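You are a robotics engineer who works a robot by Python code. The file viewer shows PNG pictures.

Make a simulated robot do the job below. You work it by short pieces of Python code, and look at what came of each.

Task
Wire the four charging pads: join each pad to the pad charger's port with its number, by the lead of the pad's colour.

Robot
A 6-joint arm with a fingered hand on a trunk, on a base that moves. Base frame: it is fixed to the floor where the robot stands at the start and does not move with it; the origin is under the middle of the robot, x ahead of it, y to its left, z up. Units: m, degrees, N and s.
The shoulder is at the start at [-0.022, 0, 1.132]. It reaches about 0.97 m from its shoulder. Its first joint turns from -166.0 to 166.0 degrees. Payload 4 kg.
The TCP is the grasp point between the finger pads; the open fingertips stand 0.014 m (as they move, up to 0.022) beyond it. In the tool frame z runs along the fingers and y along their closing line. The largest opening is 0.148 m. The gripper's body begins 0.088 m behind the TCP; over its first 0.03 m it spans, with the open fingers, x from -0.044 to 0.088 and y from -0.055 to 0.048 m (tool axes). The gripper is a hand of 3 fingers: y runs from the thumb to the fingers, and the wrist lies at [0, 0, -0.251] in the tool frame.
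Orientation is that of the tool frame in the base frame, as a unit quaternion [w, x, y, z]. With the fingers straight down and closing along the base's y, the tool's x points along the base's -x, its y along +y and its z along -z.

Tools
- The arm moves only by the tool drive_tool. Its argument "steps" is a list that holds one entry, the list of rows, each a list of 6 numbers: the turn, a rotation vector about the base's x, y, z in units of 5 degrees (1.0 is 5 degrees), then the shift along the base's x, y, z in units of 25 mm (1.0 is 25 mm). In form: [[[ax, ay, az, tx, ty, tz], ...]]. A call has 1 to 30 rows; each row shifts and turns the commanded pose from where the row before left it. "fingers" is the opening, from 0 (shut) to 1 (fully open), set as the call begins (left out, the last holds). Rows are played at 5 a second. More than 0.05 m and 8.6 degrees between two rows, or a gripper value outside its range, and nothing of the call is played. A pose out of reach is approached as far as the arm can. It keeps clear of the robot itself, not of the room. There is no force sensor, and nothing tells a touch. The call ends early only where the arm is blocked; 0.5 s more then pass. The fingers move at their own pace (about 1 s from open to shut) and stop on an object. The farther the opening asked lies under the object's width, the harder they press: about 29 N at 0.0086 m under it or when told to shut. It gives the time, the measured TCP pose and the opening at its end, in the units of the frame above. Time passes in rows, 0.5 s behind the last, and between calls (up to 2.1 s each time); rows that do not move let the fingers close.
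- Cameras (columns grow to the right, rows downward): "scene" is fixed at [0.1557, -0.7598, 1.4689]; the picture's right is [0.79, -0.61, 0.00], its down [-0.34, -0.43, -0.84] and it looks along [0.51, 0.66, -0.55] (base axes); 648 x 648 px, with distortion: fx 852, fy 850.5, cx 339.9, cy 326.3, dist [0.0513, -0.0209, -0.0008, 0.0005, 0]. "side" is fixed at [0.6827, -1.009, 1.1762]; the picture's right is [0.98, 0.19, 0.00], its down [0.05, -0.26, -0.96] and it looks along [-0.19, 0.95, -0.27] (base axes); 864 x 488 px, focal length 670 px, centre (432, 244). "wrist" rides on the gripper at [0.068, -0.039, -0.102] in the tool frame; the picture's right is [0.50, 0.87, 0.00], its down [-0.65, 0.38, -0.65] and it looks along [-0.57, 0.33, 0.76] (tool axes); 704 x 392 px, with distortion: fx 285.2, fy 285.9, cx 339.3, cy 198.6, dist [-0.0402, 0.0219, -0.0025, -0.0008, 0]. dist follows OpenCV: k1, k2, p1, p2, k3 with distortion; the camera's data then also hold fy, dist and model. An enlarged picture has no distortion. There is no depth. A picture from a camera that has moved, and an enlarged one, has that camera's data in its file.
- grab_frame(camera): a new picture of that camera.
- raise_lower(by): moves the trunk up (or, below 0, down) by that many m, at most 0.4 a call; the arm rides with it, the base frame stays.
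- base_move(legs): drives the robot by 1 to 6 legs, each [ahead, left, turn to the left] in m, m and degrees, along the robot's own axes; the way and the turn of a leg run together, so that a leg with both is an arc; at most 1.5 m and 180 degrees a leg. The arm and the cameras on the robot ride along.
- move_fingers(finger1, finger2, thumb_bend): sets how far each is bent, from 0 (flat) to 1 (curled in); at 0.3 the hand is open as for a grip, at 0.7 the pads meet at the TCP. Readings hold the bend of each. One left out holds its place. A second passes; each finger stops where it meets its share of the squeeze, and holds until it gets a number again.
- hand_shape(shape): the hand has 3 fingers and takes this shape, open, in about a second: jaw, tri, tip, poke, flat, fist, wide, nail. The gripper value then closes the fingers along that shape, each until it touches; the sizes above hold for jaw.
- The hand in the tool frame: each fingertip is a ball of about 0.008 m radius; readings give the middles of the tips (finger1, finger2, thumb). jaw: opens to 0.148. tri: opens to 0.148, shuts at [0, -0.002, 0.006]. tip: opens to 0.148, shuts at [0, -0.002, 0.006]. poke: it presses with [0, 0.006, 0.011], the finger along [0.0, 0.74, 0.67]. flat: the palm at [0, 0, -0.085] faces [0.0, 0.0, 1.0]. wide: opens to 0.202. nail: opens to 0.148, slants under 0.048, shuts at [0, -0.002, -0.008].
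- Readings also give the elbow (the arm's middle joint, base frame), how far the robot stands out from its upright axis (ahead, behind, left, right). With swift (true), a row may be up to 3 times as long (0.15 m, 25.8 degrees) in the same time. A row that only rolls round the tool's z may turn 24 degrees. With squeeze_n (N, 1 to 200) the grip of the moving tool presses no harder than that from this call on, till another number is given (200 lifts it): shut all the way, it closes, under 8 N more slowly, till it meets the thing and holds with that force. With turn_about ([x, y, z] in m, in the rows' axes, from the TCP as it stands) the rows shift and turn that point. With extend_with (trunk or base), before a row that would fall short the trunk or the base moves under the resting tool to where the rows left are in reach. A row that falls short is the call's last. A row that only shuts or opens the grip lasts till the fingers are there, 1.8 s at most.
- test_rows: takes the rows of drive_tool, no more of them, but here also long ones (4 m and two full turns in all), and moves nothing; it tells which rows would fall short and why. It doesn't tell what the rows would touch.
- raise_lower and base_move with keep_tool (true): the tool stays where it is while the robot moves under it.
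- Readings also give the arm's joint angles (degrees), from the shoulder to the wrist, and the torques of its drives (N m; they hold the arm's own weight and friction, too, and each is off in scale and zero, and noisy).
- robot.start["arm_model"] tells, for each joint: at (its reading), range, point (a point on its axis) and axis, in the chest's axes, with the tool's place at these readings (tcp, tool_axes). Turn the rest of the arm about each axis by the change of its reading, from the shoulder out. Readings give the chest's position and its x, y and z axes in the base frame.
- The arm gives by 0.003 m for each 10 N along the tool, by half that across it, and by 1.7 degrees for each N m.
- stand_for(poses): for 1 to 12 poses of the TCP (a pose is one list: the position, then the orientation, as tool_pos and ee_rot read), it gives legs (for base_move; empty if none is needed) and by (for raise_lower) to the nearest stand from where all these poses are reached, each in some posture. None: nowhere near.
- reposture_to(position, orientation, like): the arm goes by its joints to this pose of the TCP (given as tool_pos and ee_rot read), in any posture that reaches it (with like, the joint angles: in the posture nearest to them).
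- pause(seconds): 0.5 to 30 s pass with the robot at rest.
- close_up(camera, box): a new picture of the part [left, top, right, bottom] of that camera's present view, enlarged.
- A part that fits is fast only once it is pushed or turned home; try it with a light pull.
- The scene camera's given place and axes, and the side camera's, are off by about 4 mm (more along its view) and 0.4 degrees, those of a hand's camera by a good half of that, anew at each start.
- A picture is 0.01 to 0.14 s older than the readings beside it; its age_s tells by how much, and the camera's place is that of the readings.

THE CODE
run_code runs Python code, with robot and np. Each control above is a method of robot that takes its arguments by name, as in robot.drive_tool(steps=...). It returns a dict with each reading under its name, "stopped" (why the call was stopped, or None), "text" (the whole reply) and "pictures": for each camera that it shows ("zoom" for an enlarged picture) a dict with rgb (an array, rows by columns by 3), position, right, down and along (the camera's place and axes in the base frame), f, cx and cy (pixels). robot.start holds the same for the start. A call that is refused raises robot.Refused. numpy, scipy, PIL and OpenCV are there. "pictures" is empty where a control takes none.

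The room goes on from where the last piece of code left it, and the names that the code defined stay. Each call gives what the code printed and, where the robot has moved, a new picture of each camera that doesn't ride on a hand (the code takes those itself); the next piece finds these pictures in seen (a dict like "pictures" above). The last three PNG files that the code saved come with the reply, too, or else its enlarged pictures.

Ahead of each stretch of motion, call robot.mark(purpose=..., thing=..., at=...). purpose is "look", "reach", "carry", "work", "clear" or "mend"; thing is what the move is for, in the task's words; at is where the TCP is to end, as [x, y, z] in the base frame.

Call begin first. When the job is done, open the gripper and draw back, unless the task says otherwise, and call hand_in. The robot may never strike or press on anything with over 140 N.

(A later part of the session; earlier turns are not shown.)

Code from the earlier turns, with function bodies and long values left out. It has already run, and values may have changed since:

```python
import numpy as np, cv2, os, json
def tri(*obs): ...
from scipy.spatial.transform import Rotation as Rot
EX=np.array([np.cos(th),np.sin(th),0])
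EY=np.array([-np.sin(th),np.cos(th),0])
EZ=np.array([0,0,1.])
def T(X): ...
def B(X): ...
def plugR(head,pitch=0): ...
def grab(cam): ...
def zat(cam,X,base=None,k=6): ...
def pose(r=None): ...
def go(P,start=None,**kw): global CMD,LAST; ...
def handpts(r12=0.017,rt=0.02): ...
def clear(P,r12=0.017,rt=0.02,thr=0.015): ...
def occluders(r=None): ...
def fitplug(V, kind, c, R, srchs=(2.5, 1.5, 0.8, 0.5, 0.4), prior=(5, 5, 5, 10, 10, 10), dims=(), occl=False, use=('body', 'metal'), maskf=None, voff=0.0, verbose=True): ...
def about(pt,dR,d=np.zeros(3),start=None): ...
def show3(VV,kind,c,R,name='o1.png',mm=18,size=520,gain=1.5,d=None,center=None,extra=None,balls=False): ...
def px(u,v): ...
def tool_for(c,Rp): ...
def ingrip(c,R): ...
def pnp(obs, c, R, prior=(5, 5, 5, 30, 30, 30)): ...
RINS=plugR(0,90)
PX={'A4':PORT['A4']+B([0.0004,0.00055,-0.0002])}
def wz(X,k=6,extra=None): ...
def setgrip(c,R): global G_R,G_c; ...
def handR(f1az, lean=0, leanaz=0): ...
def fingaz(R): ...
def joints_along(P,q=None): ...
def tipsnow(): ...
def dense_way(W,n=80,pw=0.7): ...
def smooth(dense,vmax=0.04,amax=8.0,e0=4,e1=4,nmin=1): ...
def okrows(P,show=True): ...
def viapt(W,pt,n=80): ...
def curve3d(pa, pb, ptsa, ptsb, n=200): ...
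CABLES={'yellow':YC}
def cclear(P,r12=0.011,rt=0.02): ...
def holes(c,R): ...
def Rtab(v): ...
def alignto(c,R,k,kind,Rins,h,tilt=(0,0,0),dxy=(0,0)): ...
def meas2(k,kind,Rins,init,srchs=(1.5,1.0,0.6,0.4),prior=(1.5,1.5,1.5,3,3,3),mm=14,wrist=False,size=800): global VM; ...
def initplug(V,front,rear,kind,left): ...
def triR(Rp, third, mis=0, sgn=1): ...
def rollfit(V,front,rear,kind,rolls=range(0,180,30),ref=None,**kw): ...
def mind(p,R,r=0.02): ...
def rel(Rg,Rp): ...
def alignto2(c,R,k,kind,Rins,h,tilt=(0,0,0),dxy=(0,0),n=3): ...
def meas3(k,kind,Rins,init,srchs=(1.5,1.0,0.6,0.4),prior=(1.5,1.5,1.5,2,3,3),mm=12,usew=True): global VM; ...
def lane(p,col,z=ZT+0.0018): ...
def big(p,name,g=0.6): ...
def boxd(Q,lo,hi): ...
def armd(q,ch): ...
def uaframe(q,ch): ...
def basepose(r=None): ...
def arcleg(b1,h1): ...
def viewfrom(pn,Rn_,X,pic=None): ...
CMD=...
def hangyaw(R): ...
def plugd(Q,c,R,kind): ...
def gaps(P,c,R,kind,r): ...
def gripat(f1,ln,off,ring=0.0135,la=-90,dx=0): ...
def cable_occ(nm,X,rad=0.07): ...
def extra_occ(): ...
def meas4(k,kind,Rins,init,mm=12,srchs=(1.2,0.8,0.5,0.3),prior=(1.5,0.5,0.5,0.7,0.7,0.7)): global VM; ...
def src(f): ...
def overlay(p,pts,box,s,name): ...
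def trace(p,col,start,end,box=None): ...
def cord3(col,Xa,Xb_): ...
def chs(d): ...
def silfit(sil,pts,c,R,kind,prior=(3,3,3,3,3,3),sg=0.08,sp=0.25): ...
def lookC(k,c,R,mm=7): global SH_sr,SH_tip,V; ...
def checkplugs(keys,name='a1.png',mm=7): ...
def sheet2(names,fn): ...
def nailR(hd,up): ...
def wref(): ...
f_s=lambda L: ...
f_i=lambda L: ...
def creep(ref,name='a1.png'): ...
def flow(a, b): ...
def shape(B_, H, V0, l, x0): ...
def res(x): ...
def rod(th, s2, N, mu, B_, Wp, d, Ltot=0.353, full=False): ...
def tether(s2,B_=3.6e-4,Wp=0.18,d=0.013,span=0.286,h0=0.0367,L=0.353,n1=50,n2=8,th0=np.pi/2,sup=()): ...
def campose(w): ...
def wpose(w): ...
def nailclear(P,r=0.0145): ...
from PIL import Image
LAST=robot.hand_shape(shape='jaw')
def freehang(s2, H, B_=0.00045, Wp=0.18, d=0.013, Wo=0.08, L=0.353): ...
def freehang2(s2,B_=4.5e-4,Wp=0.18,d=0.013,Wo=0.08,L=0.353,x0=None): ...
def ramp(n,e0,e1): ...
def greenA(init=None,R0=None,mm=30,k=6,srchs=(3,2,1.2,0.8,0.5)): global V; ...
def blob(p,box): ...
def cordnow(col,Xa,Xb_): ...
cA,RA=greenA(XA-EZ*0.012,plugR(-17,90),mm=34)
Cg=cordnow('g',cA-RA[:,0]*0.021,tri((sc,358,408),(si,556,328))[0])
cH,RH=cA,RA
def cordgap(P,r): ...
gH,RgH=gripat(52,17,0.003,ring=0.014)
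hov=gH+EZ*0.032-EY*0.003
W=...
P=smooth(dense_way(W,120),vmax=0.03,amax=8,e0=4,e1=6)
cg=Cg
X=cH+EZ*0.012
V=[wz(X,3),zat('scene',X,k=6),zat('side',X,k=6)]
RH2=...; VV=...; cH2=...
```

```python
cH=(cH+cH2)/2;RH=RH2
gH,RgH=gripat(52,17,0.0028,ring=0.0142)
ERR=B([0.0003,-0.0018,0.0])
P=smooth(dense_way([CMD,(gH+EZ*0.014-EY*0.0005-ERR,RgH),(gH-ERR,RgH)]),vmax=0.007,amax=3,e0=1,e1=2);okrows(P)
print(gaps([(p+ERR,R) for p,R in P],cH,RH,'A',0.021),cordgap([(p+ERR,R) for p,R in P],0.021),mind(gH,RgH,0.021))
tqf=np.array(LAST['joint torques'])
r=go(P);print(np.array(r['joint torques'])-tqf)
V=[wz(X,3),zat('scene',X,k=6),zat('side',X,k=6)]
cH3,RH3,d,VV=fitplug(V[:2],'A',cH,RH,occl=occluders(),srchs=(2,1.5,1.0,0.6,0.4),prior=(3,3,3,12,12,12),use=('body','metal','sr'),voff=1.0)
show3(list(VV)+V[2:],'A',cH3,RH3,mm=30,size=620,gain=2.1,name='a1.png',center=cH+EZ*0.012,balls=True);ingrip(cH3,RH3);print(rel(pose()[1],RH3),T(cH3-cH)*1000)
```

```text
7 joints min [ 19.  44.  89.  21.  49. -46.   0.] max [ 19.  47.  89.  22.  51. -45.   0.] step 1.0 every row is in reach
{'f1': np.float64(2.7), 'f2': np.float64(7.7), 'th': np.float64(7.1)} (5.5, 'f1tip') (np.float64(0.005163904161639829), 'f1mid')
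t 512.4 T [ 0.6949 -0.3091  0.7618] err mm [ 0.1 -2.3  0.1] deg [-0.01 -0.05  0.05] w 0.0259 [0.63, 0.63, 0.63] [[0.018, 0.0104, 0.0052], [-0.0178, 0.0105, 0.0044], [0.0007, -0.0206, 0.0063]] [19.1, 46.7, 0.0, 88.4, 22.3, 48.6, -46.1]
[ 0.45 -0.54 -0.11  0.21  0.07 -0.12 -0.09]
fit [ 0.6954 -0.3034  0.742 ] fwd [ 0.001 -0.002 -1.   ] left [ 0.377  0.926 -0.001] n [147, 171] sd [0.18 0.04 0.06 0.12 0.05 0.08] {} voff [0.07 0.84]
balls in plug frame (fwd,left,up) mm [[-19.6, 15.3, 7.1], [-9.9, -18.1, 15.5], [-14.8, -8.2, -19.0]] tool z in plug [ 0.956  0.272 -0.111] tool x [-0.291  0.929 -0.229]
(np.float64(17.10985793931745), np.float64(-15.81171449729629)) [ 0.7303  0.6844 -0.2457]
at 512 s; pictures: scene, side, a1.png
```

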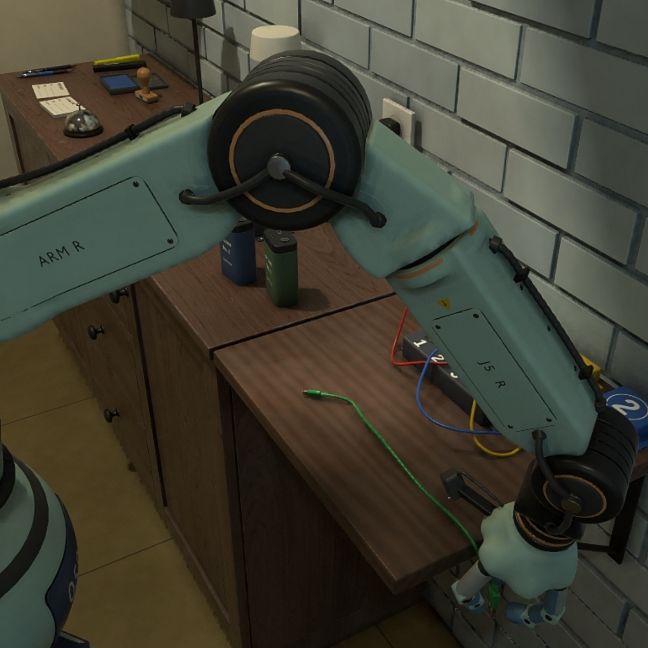

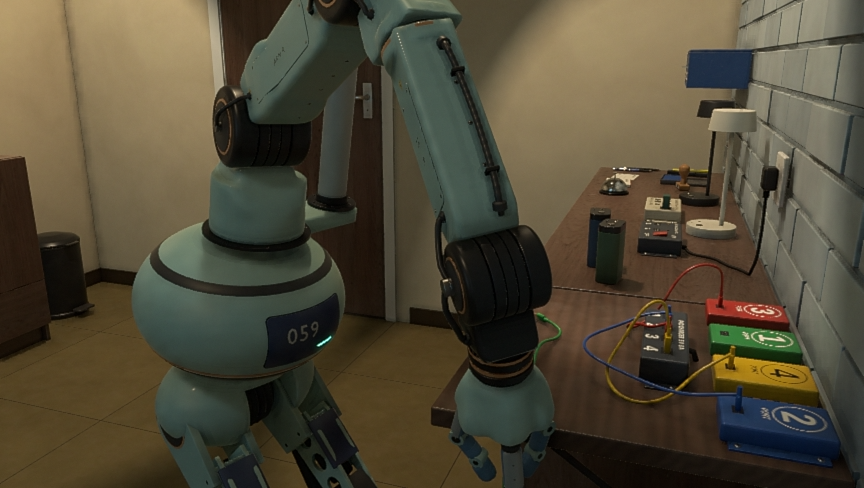

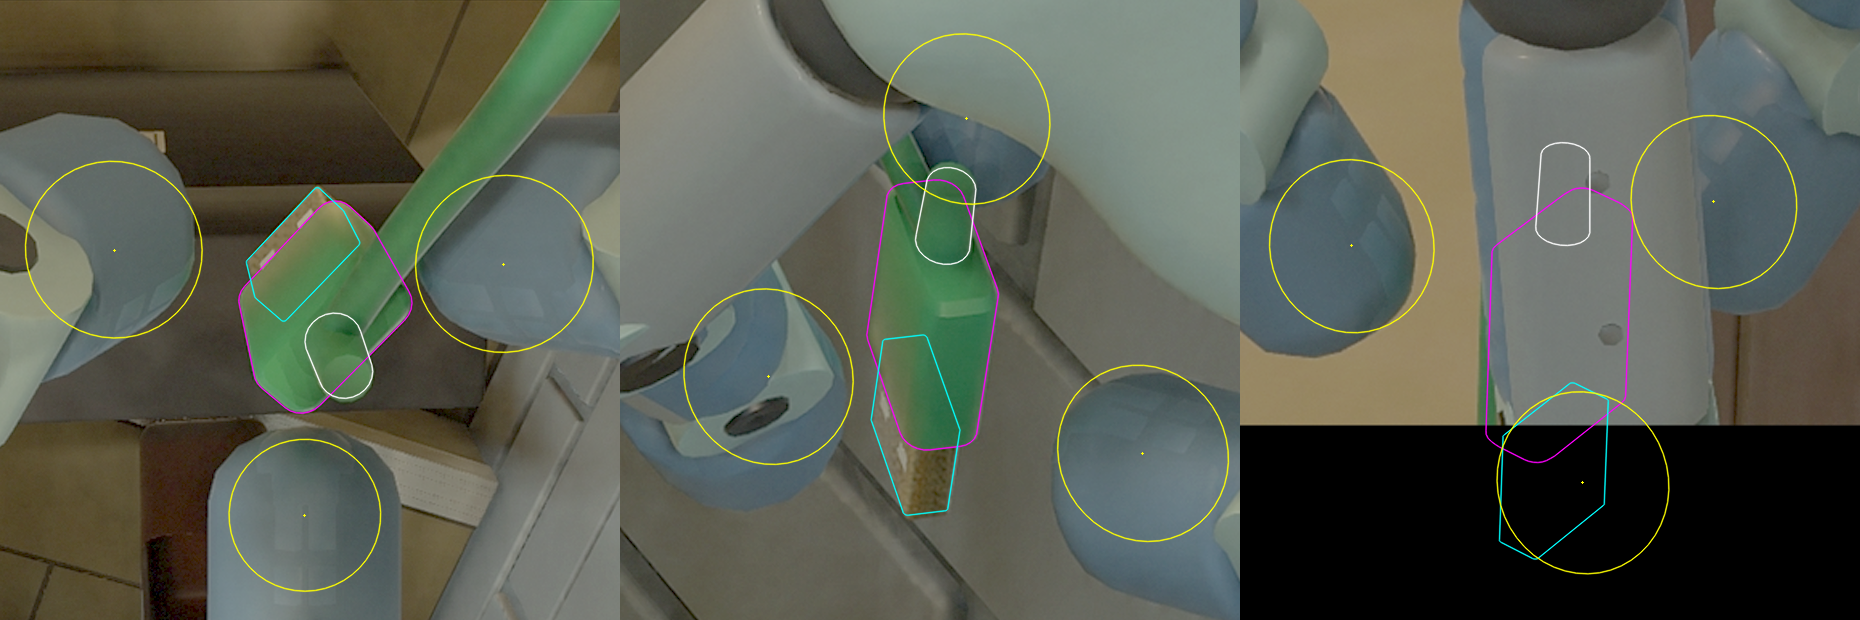

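```python
d=-RH3[:,2]*0.0019+RH3[:,1]*0.0005-EZ*0.0002
ringc=CMD[0]+CMD[1]@np.array([0,0,0.0055]);Rn=handR(55,17,-90)
p1,R1_=about(ringc,Rn@CMD[1].T,d)
print(mind(p1+ERR,R1_,0.021),mind(p1+ERR,R1_,0.015))
tqf=np.array(LAST['joint torques'])
go([(p1,R1_)])
r=go([CMD]*4,fingers=0,squeeze_n=16);print(np.array(r['joint torques'])-tqf)
V=[wz(X,3),zat('scene',X,k=6),zat('side',X,k=6)]
show3(V,None,cH3,RH3,mm=30,size=620,gain=2.1,name='a1.png',center=cH+EZ*0.012,balls=True)
```

```text
(np.float64(0.0026800633827214065), 'f1mid') (np.float64(0.005107932299265327), 'f1mid')
t 513.1 T [ 0.692  -0.307   0.7625] err mm [-1.2 -1.4  1. ] deg [ 0.09 -0.01  0.03] w 0.0259 [0.63, 0.63, 0.63] [[0.018, 0.0104, 0.0052], [-0.0178, 0.0105, 0.0044], [0.0007, -0.0206, 0.0063]] [19.2, 46.5, 0.0, 88.9, 22.4, 48.5, -49.1]
t 514.9 T [ 0.692  -0.3071  0.7626] err mm [-1.2 -1.5  1.1] deg [ 0.09 -0.01  0.03] w 0.0055 [0.71, 0.7, 0.69] [[0.0048, 0.0032, 0.004], [-0.0078, 0.0068, 0.0052], [-0.0003, -0.0079, 0.0048]] [19.2, 46.5, 0.0, 88.9, 22.4, 48.5, -49.1]
[-0.3   0.41 -0.27  0.19 -0.07  0.06  0.04]
at 515 s; pictures: scene, side, a1.png
```

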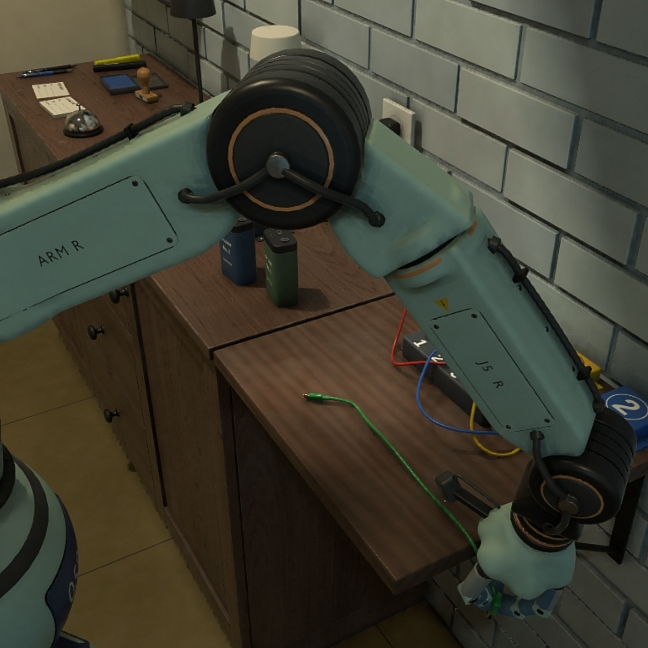

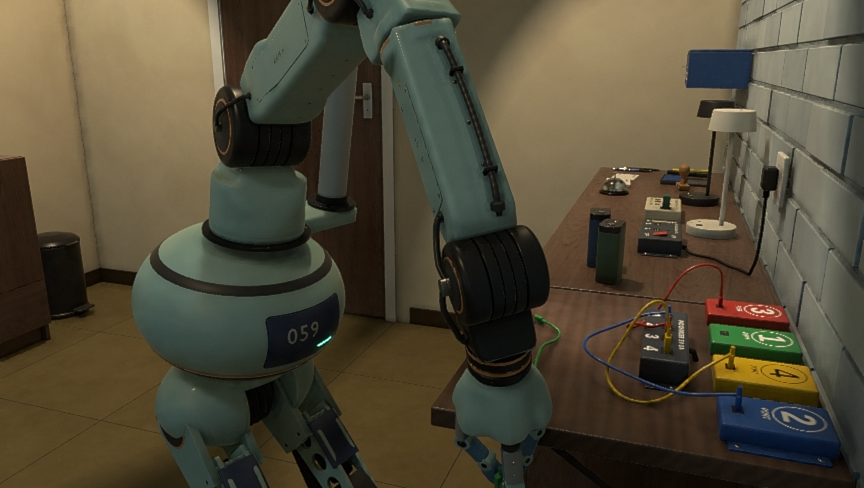

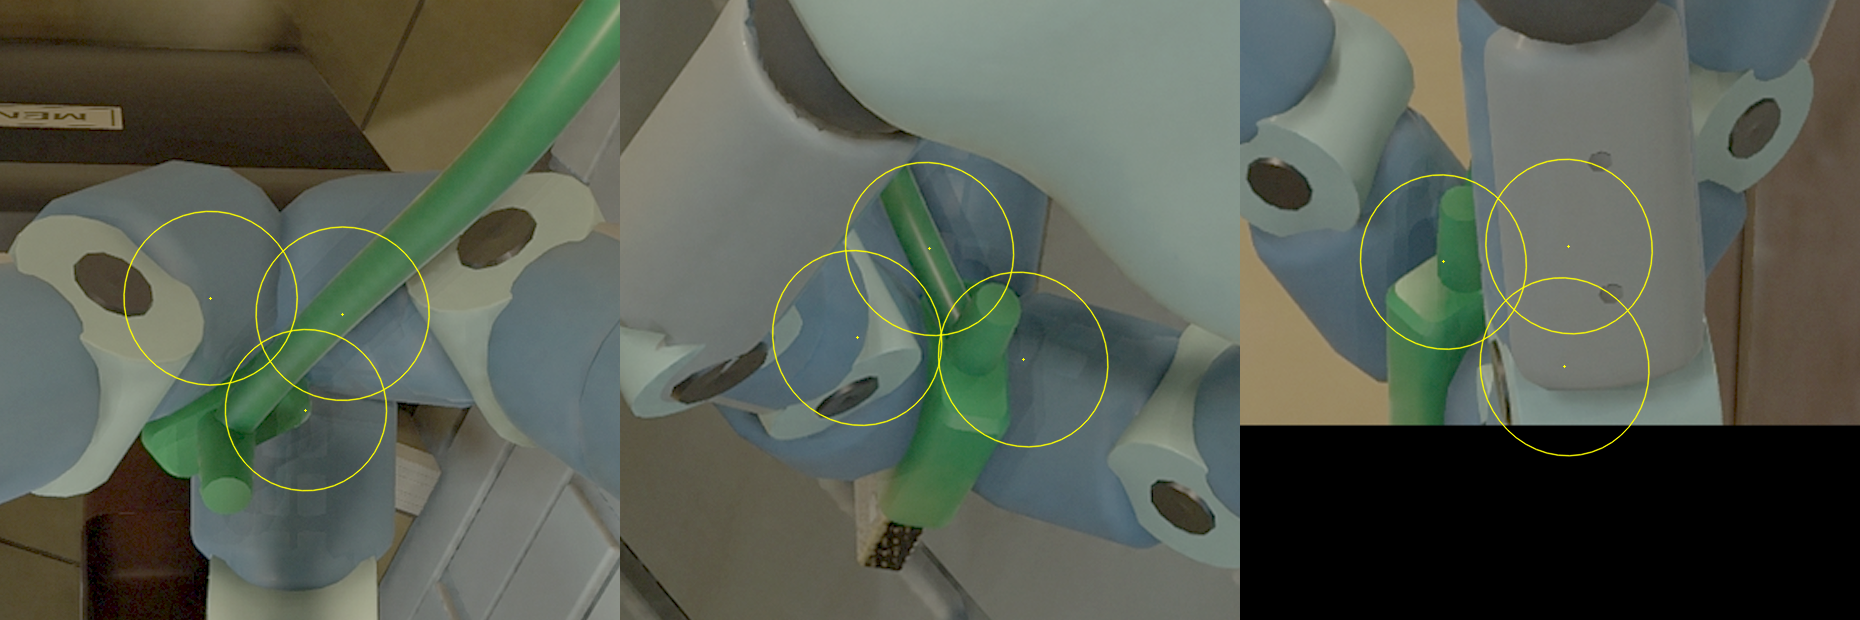

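```python
print(src(meas4));print(src(meas3));print(src(occluders))
V=[wz(X,3),zat('scene',X,k=6),zat('side',X,k=6)]
show3(V,None,cH3,RH3,mm=22,size=640,gain=2.4,name='a1.png',center=cH+EZ*0.010-EY*0.008)
print(tipsnow())
```

```text
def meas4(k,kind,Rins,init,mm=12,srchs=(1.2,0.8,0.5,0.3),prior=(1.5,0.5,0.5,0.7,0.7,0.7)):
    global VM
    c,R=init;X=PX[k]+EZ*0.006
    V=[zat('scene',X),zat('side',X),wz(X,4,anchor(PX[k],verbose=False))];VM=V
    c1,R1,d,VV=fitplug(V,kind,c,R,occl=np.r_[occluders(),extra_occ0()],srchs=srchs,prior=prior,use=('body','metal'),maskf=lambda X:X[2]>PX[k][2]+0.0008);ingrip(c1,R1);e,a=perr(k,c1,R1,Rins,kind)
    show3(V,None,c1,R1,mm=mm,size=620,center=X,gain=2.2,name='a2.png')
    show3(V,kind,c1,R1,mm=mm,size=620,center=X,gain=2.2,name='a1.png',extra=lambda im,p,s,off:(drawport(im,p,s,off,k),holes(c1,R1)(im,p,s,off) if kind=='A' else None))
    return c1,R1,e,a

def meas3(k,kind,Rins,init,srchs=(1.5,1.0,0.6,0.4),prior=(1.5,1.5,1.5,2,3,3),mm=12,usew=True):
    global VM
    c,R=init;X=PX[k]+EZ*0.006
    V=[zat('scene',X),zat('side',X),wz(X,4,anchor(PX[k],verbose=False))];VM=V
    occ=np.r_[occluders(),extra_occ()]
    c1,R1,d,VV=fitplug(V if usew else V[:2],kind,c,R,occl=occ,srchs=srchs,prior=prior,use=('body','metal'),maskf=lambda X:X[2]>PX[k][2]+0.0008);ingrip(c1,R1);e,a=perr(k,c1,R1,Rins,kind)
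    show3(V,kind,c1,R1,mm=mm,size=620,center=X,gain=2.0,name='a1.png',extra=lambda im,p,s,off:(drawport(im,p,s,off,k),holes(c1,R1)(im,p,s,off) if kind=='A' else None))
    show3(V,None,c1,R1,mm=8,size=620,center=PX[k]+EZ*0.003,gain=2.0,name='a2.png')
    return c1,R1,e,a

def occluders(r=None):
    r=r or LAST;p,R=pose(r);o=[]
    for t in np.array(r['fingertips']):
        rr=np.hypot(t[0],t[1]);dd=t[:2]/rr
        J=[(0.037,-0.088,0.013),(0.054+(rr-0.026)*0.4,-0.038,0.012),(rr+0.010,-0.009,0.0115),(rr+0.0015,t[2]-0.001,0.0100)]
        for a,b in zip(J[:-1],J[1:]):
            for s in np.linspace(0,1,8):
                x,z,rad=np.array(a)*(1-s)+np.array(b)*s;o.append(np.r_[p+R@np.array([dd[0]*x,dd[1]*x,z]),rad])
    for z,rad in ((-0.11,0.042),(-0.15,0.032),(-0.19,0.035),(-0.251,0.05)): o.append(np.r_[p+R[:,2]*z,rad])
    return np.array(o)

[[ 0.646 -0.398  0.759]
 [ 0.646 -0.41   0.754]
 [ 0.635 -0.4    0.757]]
at 515 s; pictures: scene, side, a1.png
```

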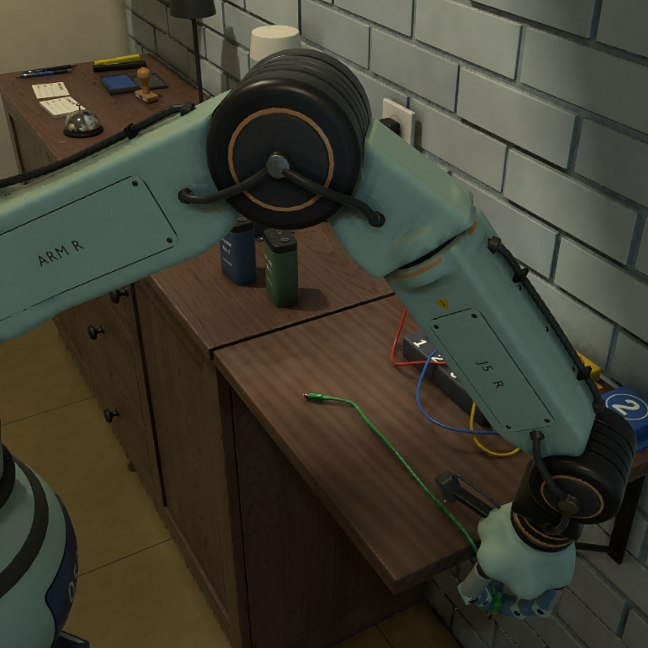

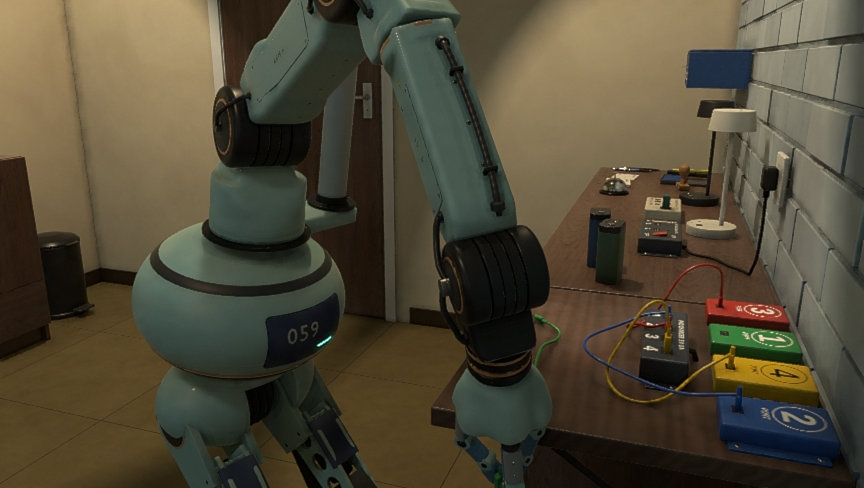

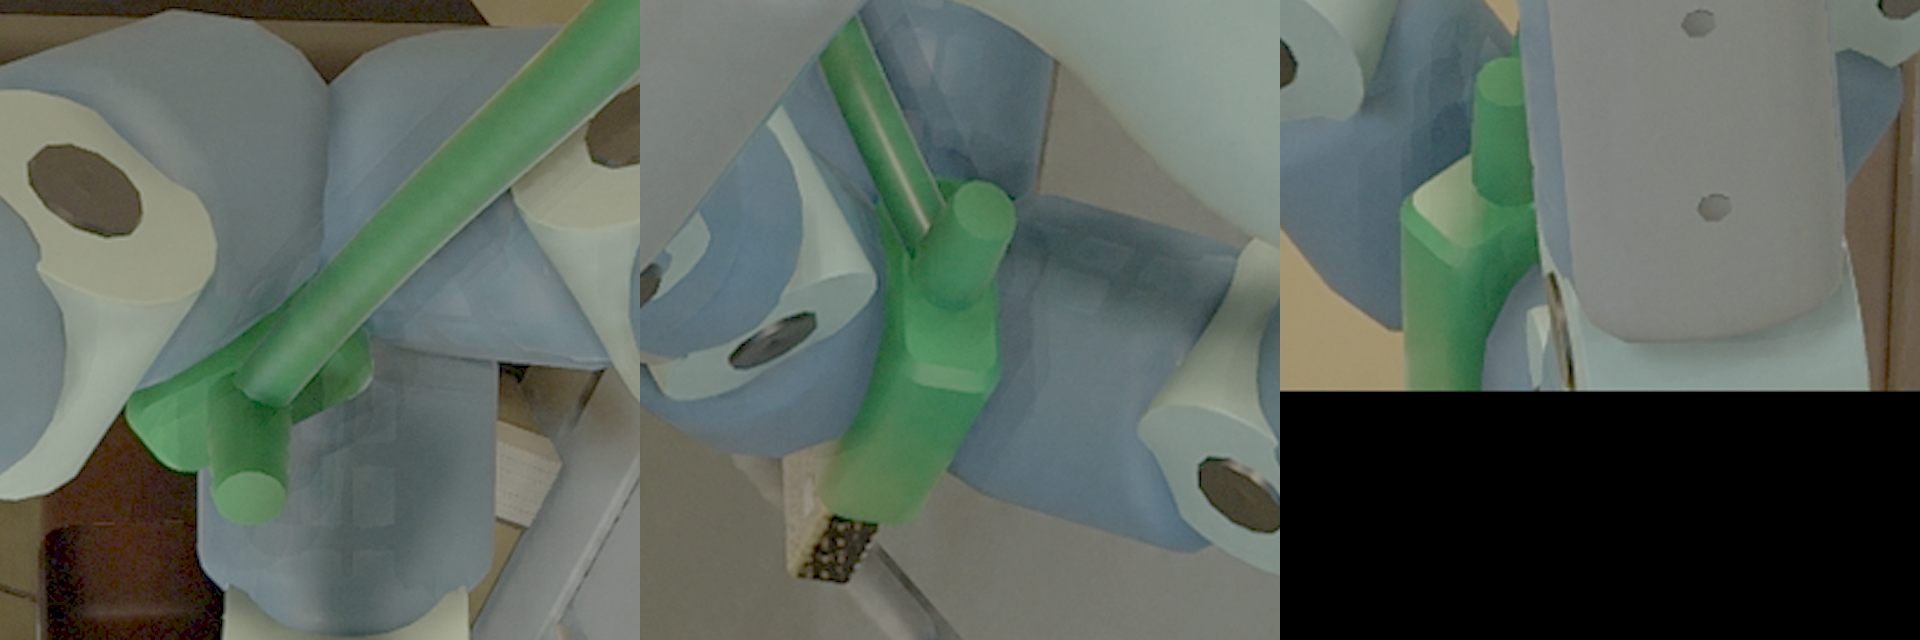

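```python
p,Rt=pose()
l0=Rt@np.array([0.866,0.5,0]);R0=np.stack([Rt[:,2],l0,np.cross(Rt[:,2],l0)],1);c0=p+Rt[:,2]*0.017-l0*0.007
ob=[((-0.029,0,0),px(250,498)),((-0.029,0,0),px(983,210)),((-0.029,0,0),px(1503,80)),((0.0116,-0.0059,0),px(822,578)),((-0.0207,-0.0076,0),px(948,375)),((-0.0207,-0.0076,0),px(1438,232)),((-0.0207,-0.0076,0),px(158,445)),((0.0116,-0.0059,-0.00225),px(798,576))]
c6,R6=pnp(ob,c0,R0,prior=(4,4,4,15,15,15))
c6,R6,d,VV=fitplug(V,'A',c6,R6,occl=occluders(),srchs=(1.0,0.6,0.4),prior=(1.5,1.5,1.5,4,4,4),use=('body','metal','sr'),voff=1.0)
ingrip(c6,R6);print('TCP in plug',np.round((p-c6)@R6*1000,1),'tool y',Rt[:,1]@R6, rel(Rt,R6))
show3(VV,'A',c6,R6,mm=22,size=640,gain=2.4,name='a1.png',center=cH+EZ*0.010-EY*0.008)
```

```text
pnp [ 0.6886 -0.3103  0.7441] fwd [-0.0203  0.2234 -0.9745] top [ 0.8392 -0.526  -0.138 ] res mm [-0.2 -0.4 -0.7 -0.2  0.9  0.6  0.3 -0.1  0.1 -0.2 -0.2  0.1 -0.8  0.8 -0.3 -0.2]
fit [ 0.6886 -0.3092  0.744 ] fwd [-0.02   0.256 -0.967] left [0.555 0.807 0.202] n [61, 118, 83] sd [0.3  0.11 0.22 0.26 0.05 0.08] {} voff [ 0.57  0.91 -0.64  0.25]
balls in plug frame (fwd,left,up) mm [[-13.8, 13.3, -0.7], [-12.1, 4.0, 8.5], [-12.6, 3.5, -8.0]] tool z in plug [ 0.999  0.044 -0.005] tool x [-0.041  0.876 -0.481]
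TCP in plug [-17.5   7.4  -1.2] tool y [-0.0165  0.4809  0.8766] (np.float64(2.54351240719447), np.float64(-1.2316742485822374))
at 515 s; pictures: a1.png
```

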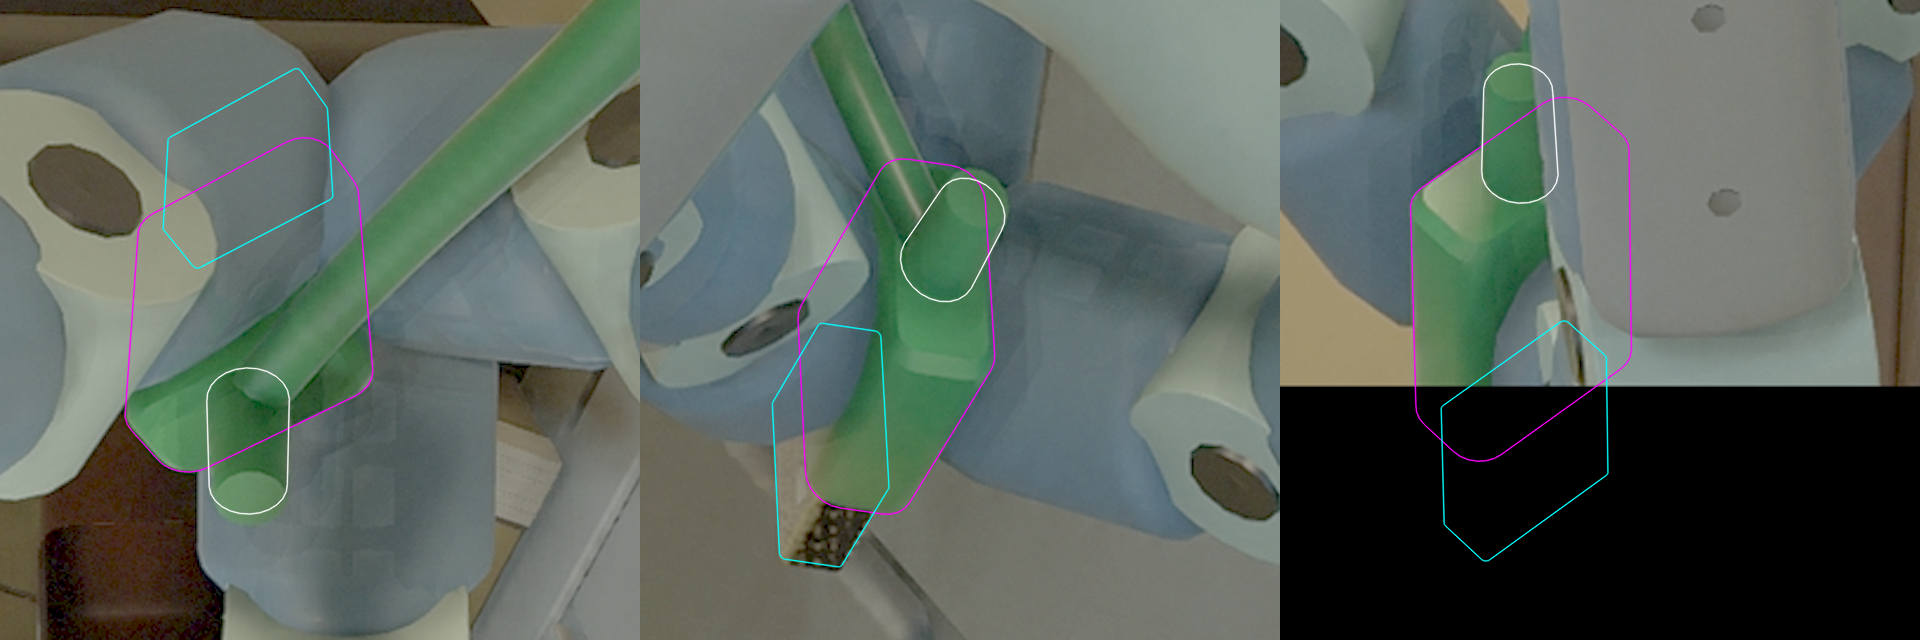

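```python
setgrip(c6-(pose()[0]-CMD[0])*0,R6)
p,Rt=pose();G_c=(c6-p)@Rt;G_R=Rt.T@R6;print(G_c*1000)
pinT=G_c-G_R[:,0]*0.021;print('pin in tool',pinT*1000)
gA_ref=(G_c.copy(),G_R.copy())
wA0=wref()
pin0=CMD[0]+CMD[1]@pinT;print(T(pin0))
W=[(pin0+EZ*0.075-EY*0.002,handR(56,16,-90)),(B([0.675,-0.255,0.985]),handR(66,11,-90)),(B([0.645,-0.14,1.115]),handR(84,5,-90)),(B([0.612,-0.01,1.185]),handR(100,0,-90))]
P=smooth(viapt(W,pinT,120),vmax=0.028,amax=6,e0=4,e1=6)
okrows(P);clear(P,0.008,0.009,thr=0.012);print(joints_along(P)[::3].round())
```

```text
[-7.7398 -2.8136 17.1856]
pin in tool [-6.8744 -2.4676 -3.7937]
[ 0.6902 -0.3131  0.7632]
26 joints min [-29. -12.  89.  -5.  49. -49.   0.] max [ 19.  46. 105.  22.  80. -29.   0.] step 4.0 every row is in reach
clear: {'table/f1prox': (9.7, 0), 'table/f1mid': (7.9, 0)}
[[ 19.  46.  89.  22.  49. -49.   0.]
 [ 19.  40.  90.  20.  52. -47.   0.]
 [ 18.  30.  94.  17.  57. -46.   0.]
 [ 15.  19.  99.  14.  60. -45.   0.]
 [  9.   9. 102.  11.  64. -44.   0.]
 [  2.   0. 104.   7.  69. -43.   0.]
 [ -9.  -7. 105.   2.  73. -39.   0.]
 [-21. -11. 104.  -2.  78. -33.   0.]
 [-28. -12. 103.  -4.  80. -29.   0.]]
at 515 s; pictures: scene, side, 2448_zoom.png
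```

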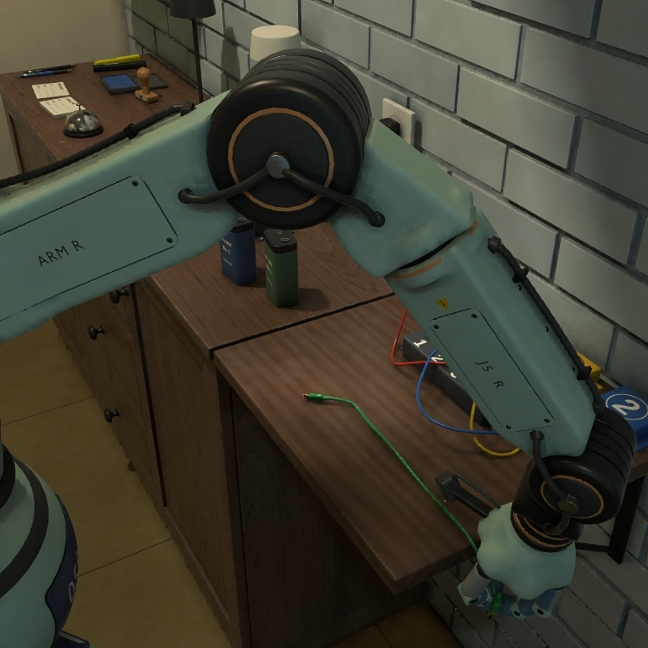

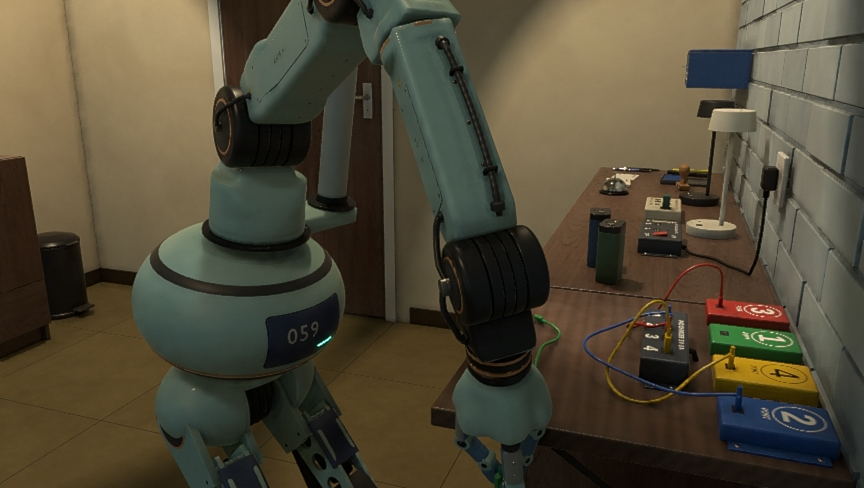

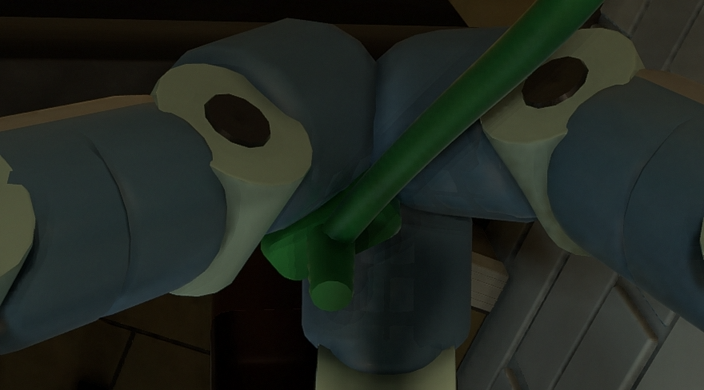

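```python
robot.mark(purpose='carry',thing='large plug of the green lead',at=[float(x) for x in P[-1][0]])
go(P)
wA1=wref()
Image.fromarray(np.clip(np.concatenate([wA0['rgb']*2.2,wA1['rgb']*1.4],1),0,255).astype(np.uint8)).save('a1.png')
w=grab('wrist');Image.fromarray(w['rgb']).resize((1056,588),Image.LANCZOS).save('wrist.png')
```

```text
t 520.5 T [ 0.6098 -0.0034  1.1813] err mm [ 0.3 -0.3  0.1] deg [ 0.4   0.09 -0.06] w 0.0054 [0.72, 0.7, 0.69] [[0.0037, 0.0025, 0.0044], [-0.0078, 0.0068, 0.0052], [-0.0003, -0.0079, 0.0048]] [-27.9, -11.6, 0.0, 103.0, -4.1, 80.1, -29.8]
at 522 s; pictures: scene, side, a1.png, wrist.png
```

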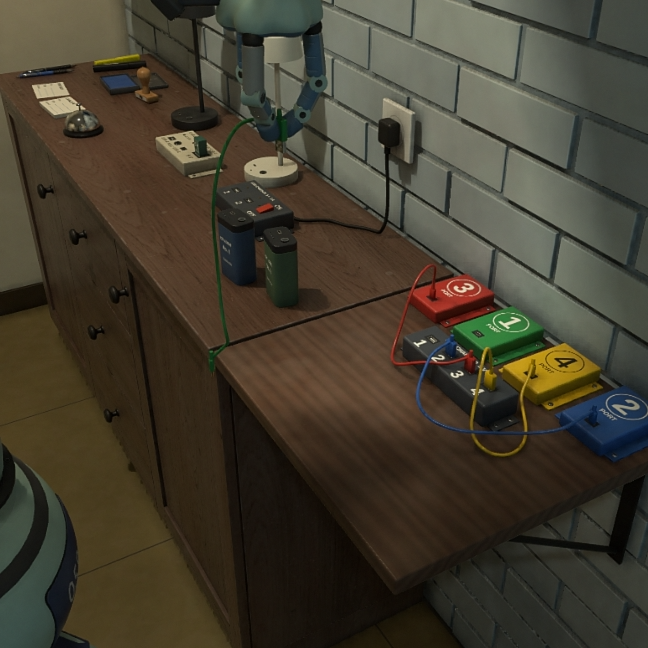

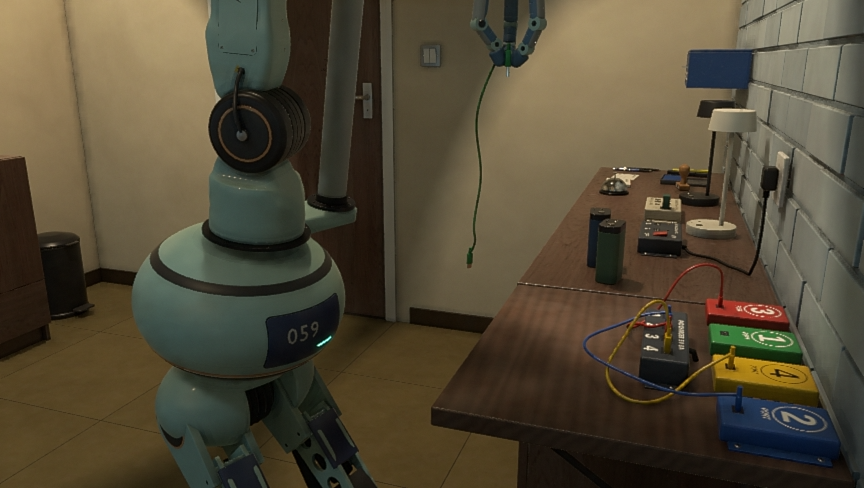

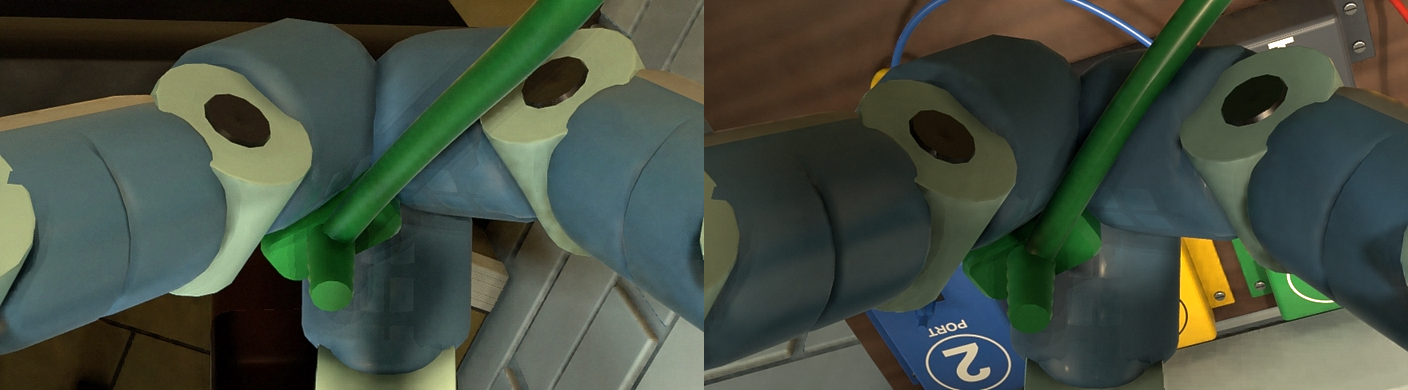

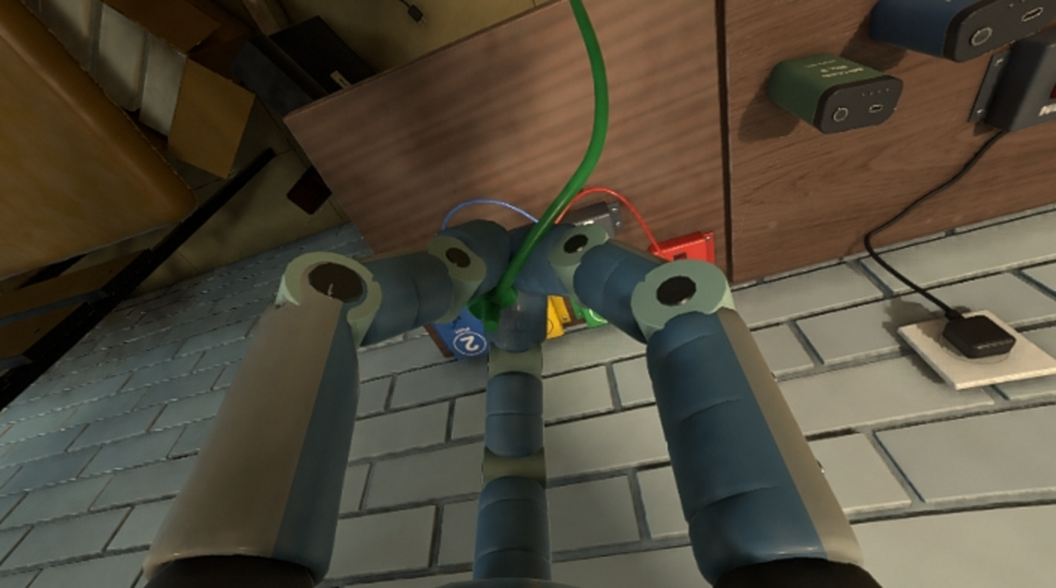

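```python
sc=grab('scene');si=grab('side')
XC,e=tri((sc,211,362),(si,470,260));print(T(XC),e)
V=[zat('scene',XC),zat('side',XC)]
best=None
for yaw in (0,45,90,135):
    c_,R_,d,VV=fitplug(V,'C',XC-EZ*0.005,plugR(yaw,85),srchs=(3,2,1.2,0.8,0.5),prior=(6,6,6,25,15,15),use=('body','metal','sr'))
    print(yaw,hangyaw(R_))
show3(V,None,c_,R_,mm=24,size=620,gain=2.2,name='a2.png',center=XC+EZ*0.008)
p,Rt=pose();cA_,RA_=p+Rt@G_c,Rt@G_R
V=[zat('scene',cA_),zat('side',cA_),wref()]
cA_,RA_,d,VV=fitplug(V,'A',cA_,RA_,occl=occluders(),srchs=(2,1.2,0.8,0.5),prior=(3,3,3,4,4,4),use=('body','metal','sr'),voff=1.0);ingrip(cA_,RA_)
print((cA_-p)@Rt*1000,Rot.from_matrix(G_R.T@Rt.T@RA_).as_rotvec(degrees=True))
show3(VV,'A',cA_,RA_,mm=24,size=620,gain=2.2,name='a1.png',center=cA_-RA_[:,0]*0.008)
```

```text
[0.5435 0.0623 0.875 ] [0.0017217719031426997, 0.001721771903142689]
fit [0.5443 0.0575 0.869 ] fwd [ 0.013 -0.114 -0.993] left [ 0.4    0.911 -0.1  ] n [140, 184] sd [0.03 0.06 0.02 0.37 0.09 0.23] {} voff [-0.  0.]
0 -23.532519787008656
fit [0.5442 0.0576 0.8691] fwd [-0.016 -0.015 -1.   ] left [-0.471 -0.882  0.02 ] n [153, 180] sd [0.03 0.03 0.03 0.27 0.18 0.08] {} voff [-0.  0.]
45 151.90096949083292
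fit [0.543  0.0616 0.8677] fwd [-0.059  0.131 -0.99 ] left [-0.84   0.528  0.12 ] n [80, 150] sd [0.04 0.02 0.06 0.47 0.2  0.12] {} voff [-0.  0.]
90 57.56102591481602
fit [0.5443 0.0575 0.8691] fwd [-0.014 -0.018 -1.   ] left [-0.45  -0.893  0.023] n [148, 180] sd [0.03 0.03 0.03 0.3  0.11 0.14] {} voff [-0.  0.]
135 153.2614397420126
fit [ 0.612  -0.0103  1.1659] fwd [-0.005 -0.033 -0.999] left [-0.215  0.976 -0.031] n [125, 130, 50] sd [0.23 0.52 0.39 0.16 0.06 0.1 ] {} voff [-1.33  0.64 -0.55 -0.4 ]
balls in plug frame (fwd,left,up) mm [[-11.4, 11.3, -0.3], [-10.4, 3.1, 8.8], [-10.6, 3.0, -7.7]] tool z in plug [0.999 0.038 0.011] tool x [-0.029  0.886 -0.463]
[-6.7982 -2.7437 15.3739] [-1.2477  0.9104  0.3364]
at 522 s; pictures: a2.png, a1.png
```

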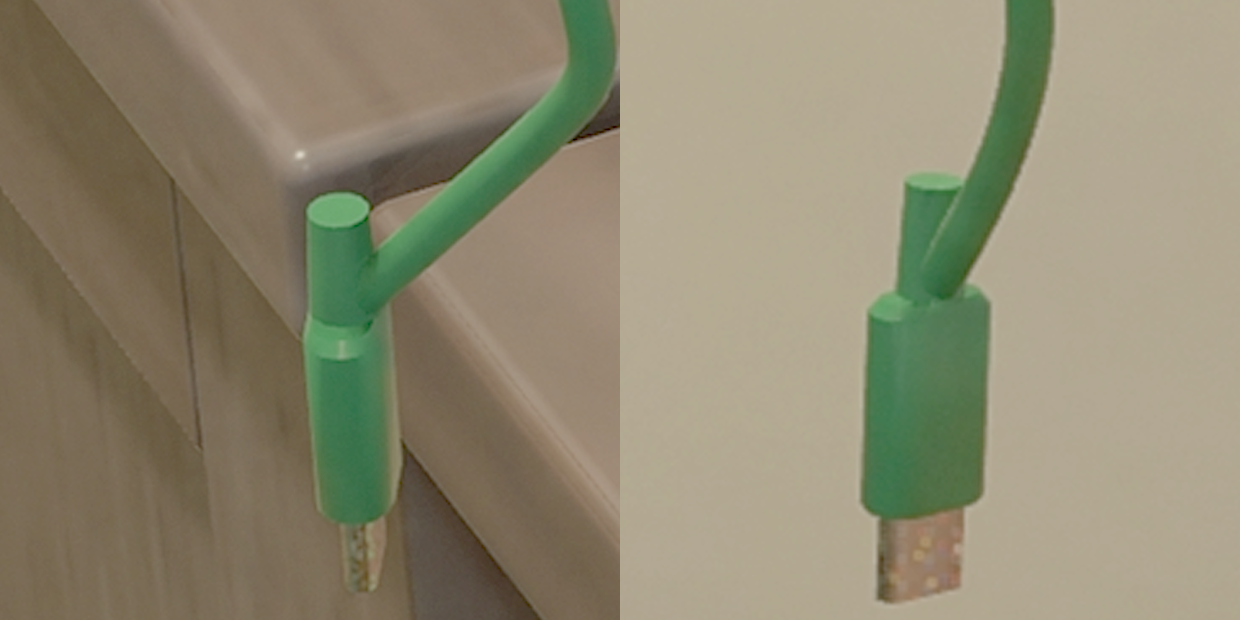

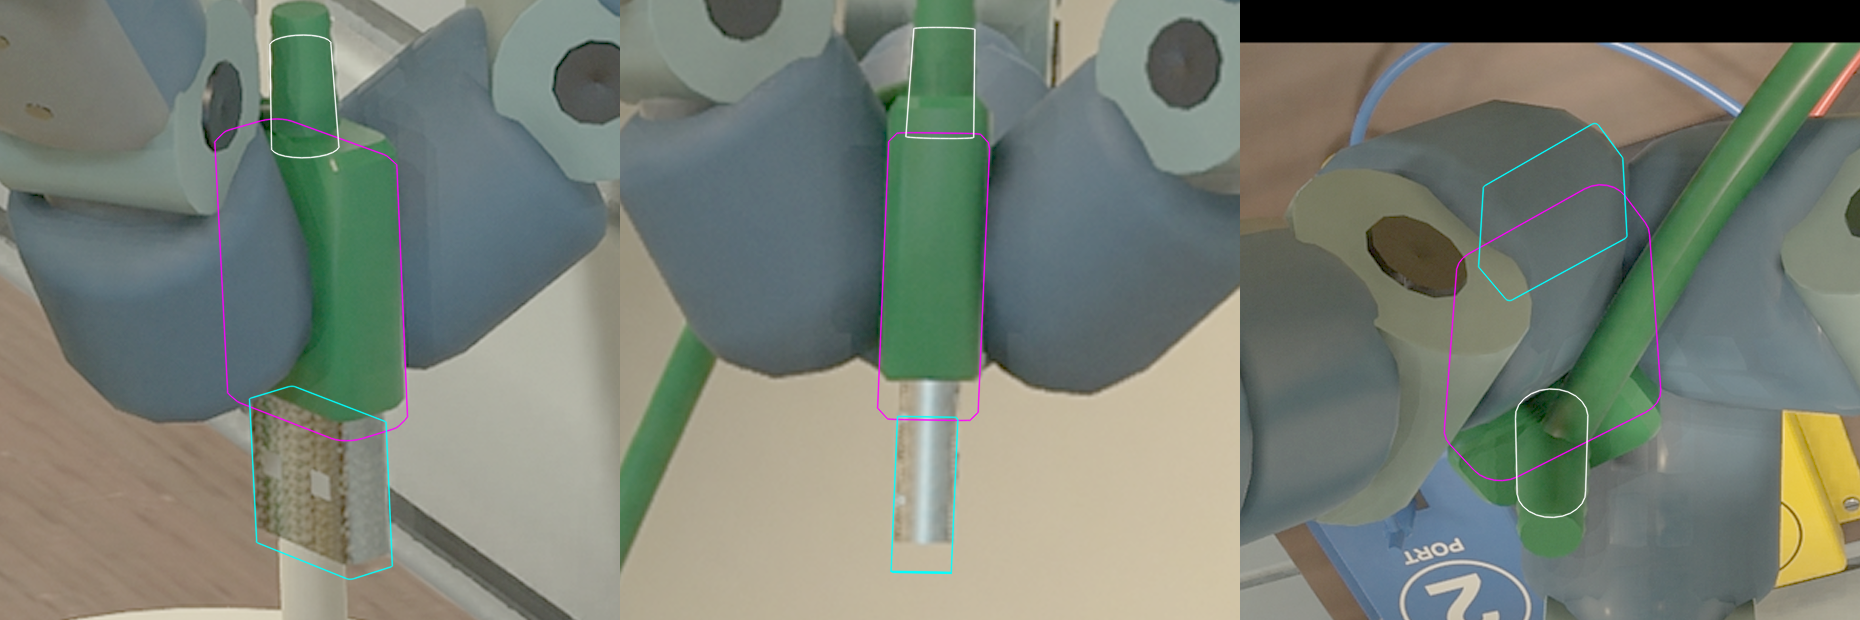

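```python
G_c=np.array([-0.0073,-0.0028,0.0162]);G_R=Rot.from_matrix([G_R,Rt.T@RA_]).mean().as_matrix();pinT=G_c-G_R[:,0]*0.021
chov=PX['A1']+EZ*(0.0116+0.006);ph,Rh=tool_for(chov,RINS);pinh=ph+Rh@pinT
print(T(pinh),fingaz(Rh),T(Rh[:,2]))
def Rmix(a): return Rot.from_rotvec(Rot.from_matrix(Rh@CMD[1].T).as_rotvec()*a).as_matrix()@CMD[1]
W=[(B([0.610,-0.012,1.10]),Rmix(0.0)),(B([0.622,-0.010,1.035]),Rmix(0.05)),(B([0.68,0.0,0.995]),Rmix(0.3)),(B([0.755,0.012,0.955]),Rmix(0.65)),(B([0.822,0.0195,0.915]),Rmix(0.95)),(pinh+EZ*0.014-EX*0.002,Rh),(pinh,Rh)]
P=smooth(viapt(W,pinT,150),vmax=0.022,amax=6,e0=4,e1=8)
okrows(P);clear(P,0.009,0.009,thr=0.012);cclear(P,0.009,0.009)
print([np.round(T(p+R@pinT),3).tolist() for p,R in P])
tipp=np.array([p+R@(G_c+G_R[:,0]*0.0116) for p,R in P])
for nm,C in CABLES.items(): print(nm,np.linalg.norm(tipp[:,None]-C[None],axis=2).min())
print(np.round(T(CABLES['red'][::12]),3).tolist());print({k:T(v) for k,v in PX.items()})
```

```text
[0.8415 0.0202 0.8725] [88, -32, -152] [ 0.003   0.0411 -0.9991]
26 joints min [-28. -12.  81.  -5.  51. -29.   0.] max [-24.  39. 120.  -2.  79. -21.   0.] step 4.0 every row is in reach
clear: {}
cords: {'yellow': (np.float64(81.6), 'palm', 25), 'red': (np.float64(26.9), 'f1mid', 25), 'blue': (np.float64(34.3), 'thtip', 25)}
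[[0.612, -0.01, 1.182], [0.611, -0.01, 1.173], [0.611, -0.011, 1.16], [0.611, -0.011, 1.142], [0.61, -0.012, 1.12], [0.61, -0.012, 1.098], [0.611, -0.012, 1.076], [0.614, -0.011, 1.055], [0.622, -0.01, 1.035], [0.637, -0.007, 1.019], [0.656, -0.004, 1.008], [0.675, -0.001, 0.998], [0.694, 0.002, 0.988], [0.713, 0.006, 0.977], [0.732, 0.009, 0.967], [0.751, 0.011, 0.957], [0.77, 0.014, 0.947], [0.79, 0.016, 0.937], [0.806, 0.018, 0.928], [0.82, 0.019, 0.917], [0.829, 0.02, 0.906], [0.836, 0.02, 0.896], [0.839, 0.02, 0.887], [0.841, 0.02, 0.88], [0.841, 0.02, 0.875], [0.842, 0.02, 0.873]]
yellow 0.11618690047942243
red 0.05151975022052691
blue 0.04074705411427494
[[0.84, -0.057, 0.854], [0.829, -0.048, 0.846], [0.816, -0.039, 0.841], [0.806, -0.026, 0.837], [0.799, -0.008, 0.83], [0.791, 0.008, 0.82], [0.791, 0.037, 0.804], [0.805, 0.06, 0.804], [0.817, 0.072, 0.811], [0.827, 0.078, 0.823], [0.835, 0.082, 0.837], [0.843, 0.085, 0.853], [0.85, 0.088, 0.867], [0.86, 0.093, 0.879], [0.873, 0.1, 0.887], [0.888, 0.106, 0.891], [0.904, 0.115, 0.885], [0.912, 0.119, 0.869], [0.913, 0.122, 0.85]]
{'A4': array([ 0.8417, -0.1004,  0.8339]), 'A1': array([0.8415, 0.0202, 0.8339]), 'A2': array([ 0.8416, -0.02  ,  0.8339]), 'A3': array([ 0.8417, -0.0601,  0.8339]), 'Cred': array([0.9147, 0.1228, 0.822 ]), 'Cgreen': array([0.9148, 0.0142, 0.822 ]), 'Cyel': array([ 0.915 , -0.0945,  0.822 ]), 'Cblue': array([ 0.9151, -0.203 ,  0.822 ])}
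at 522 s; pictures: scene, side
```

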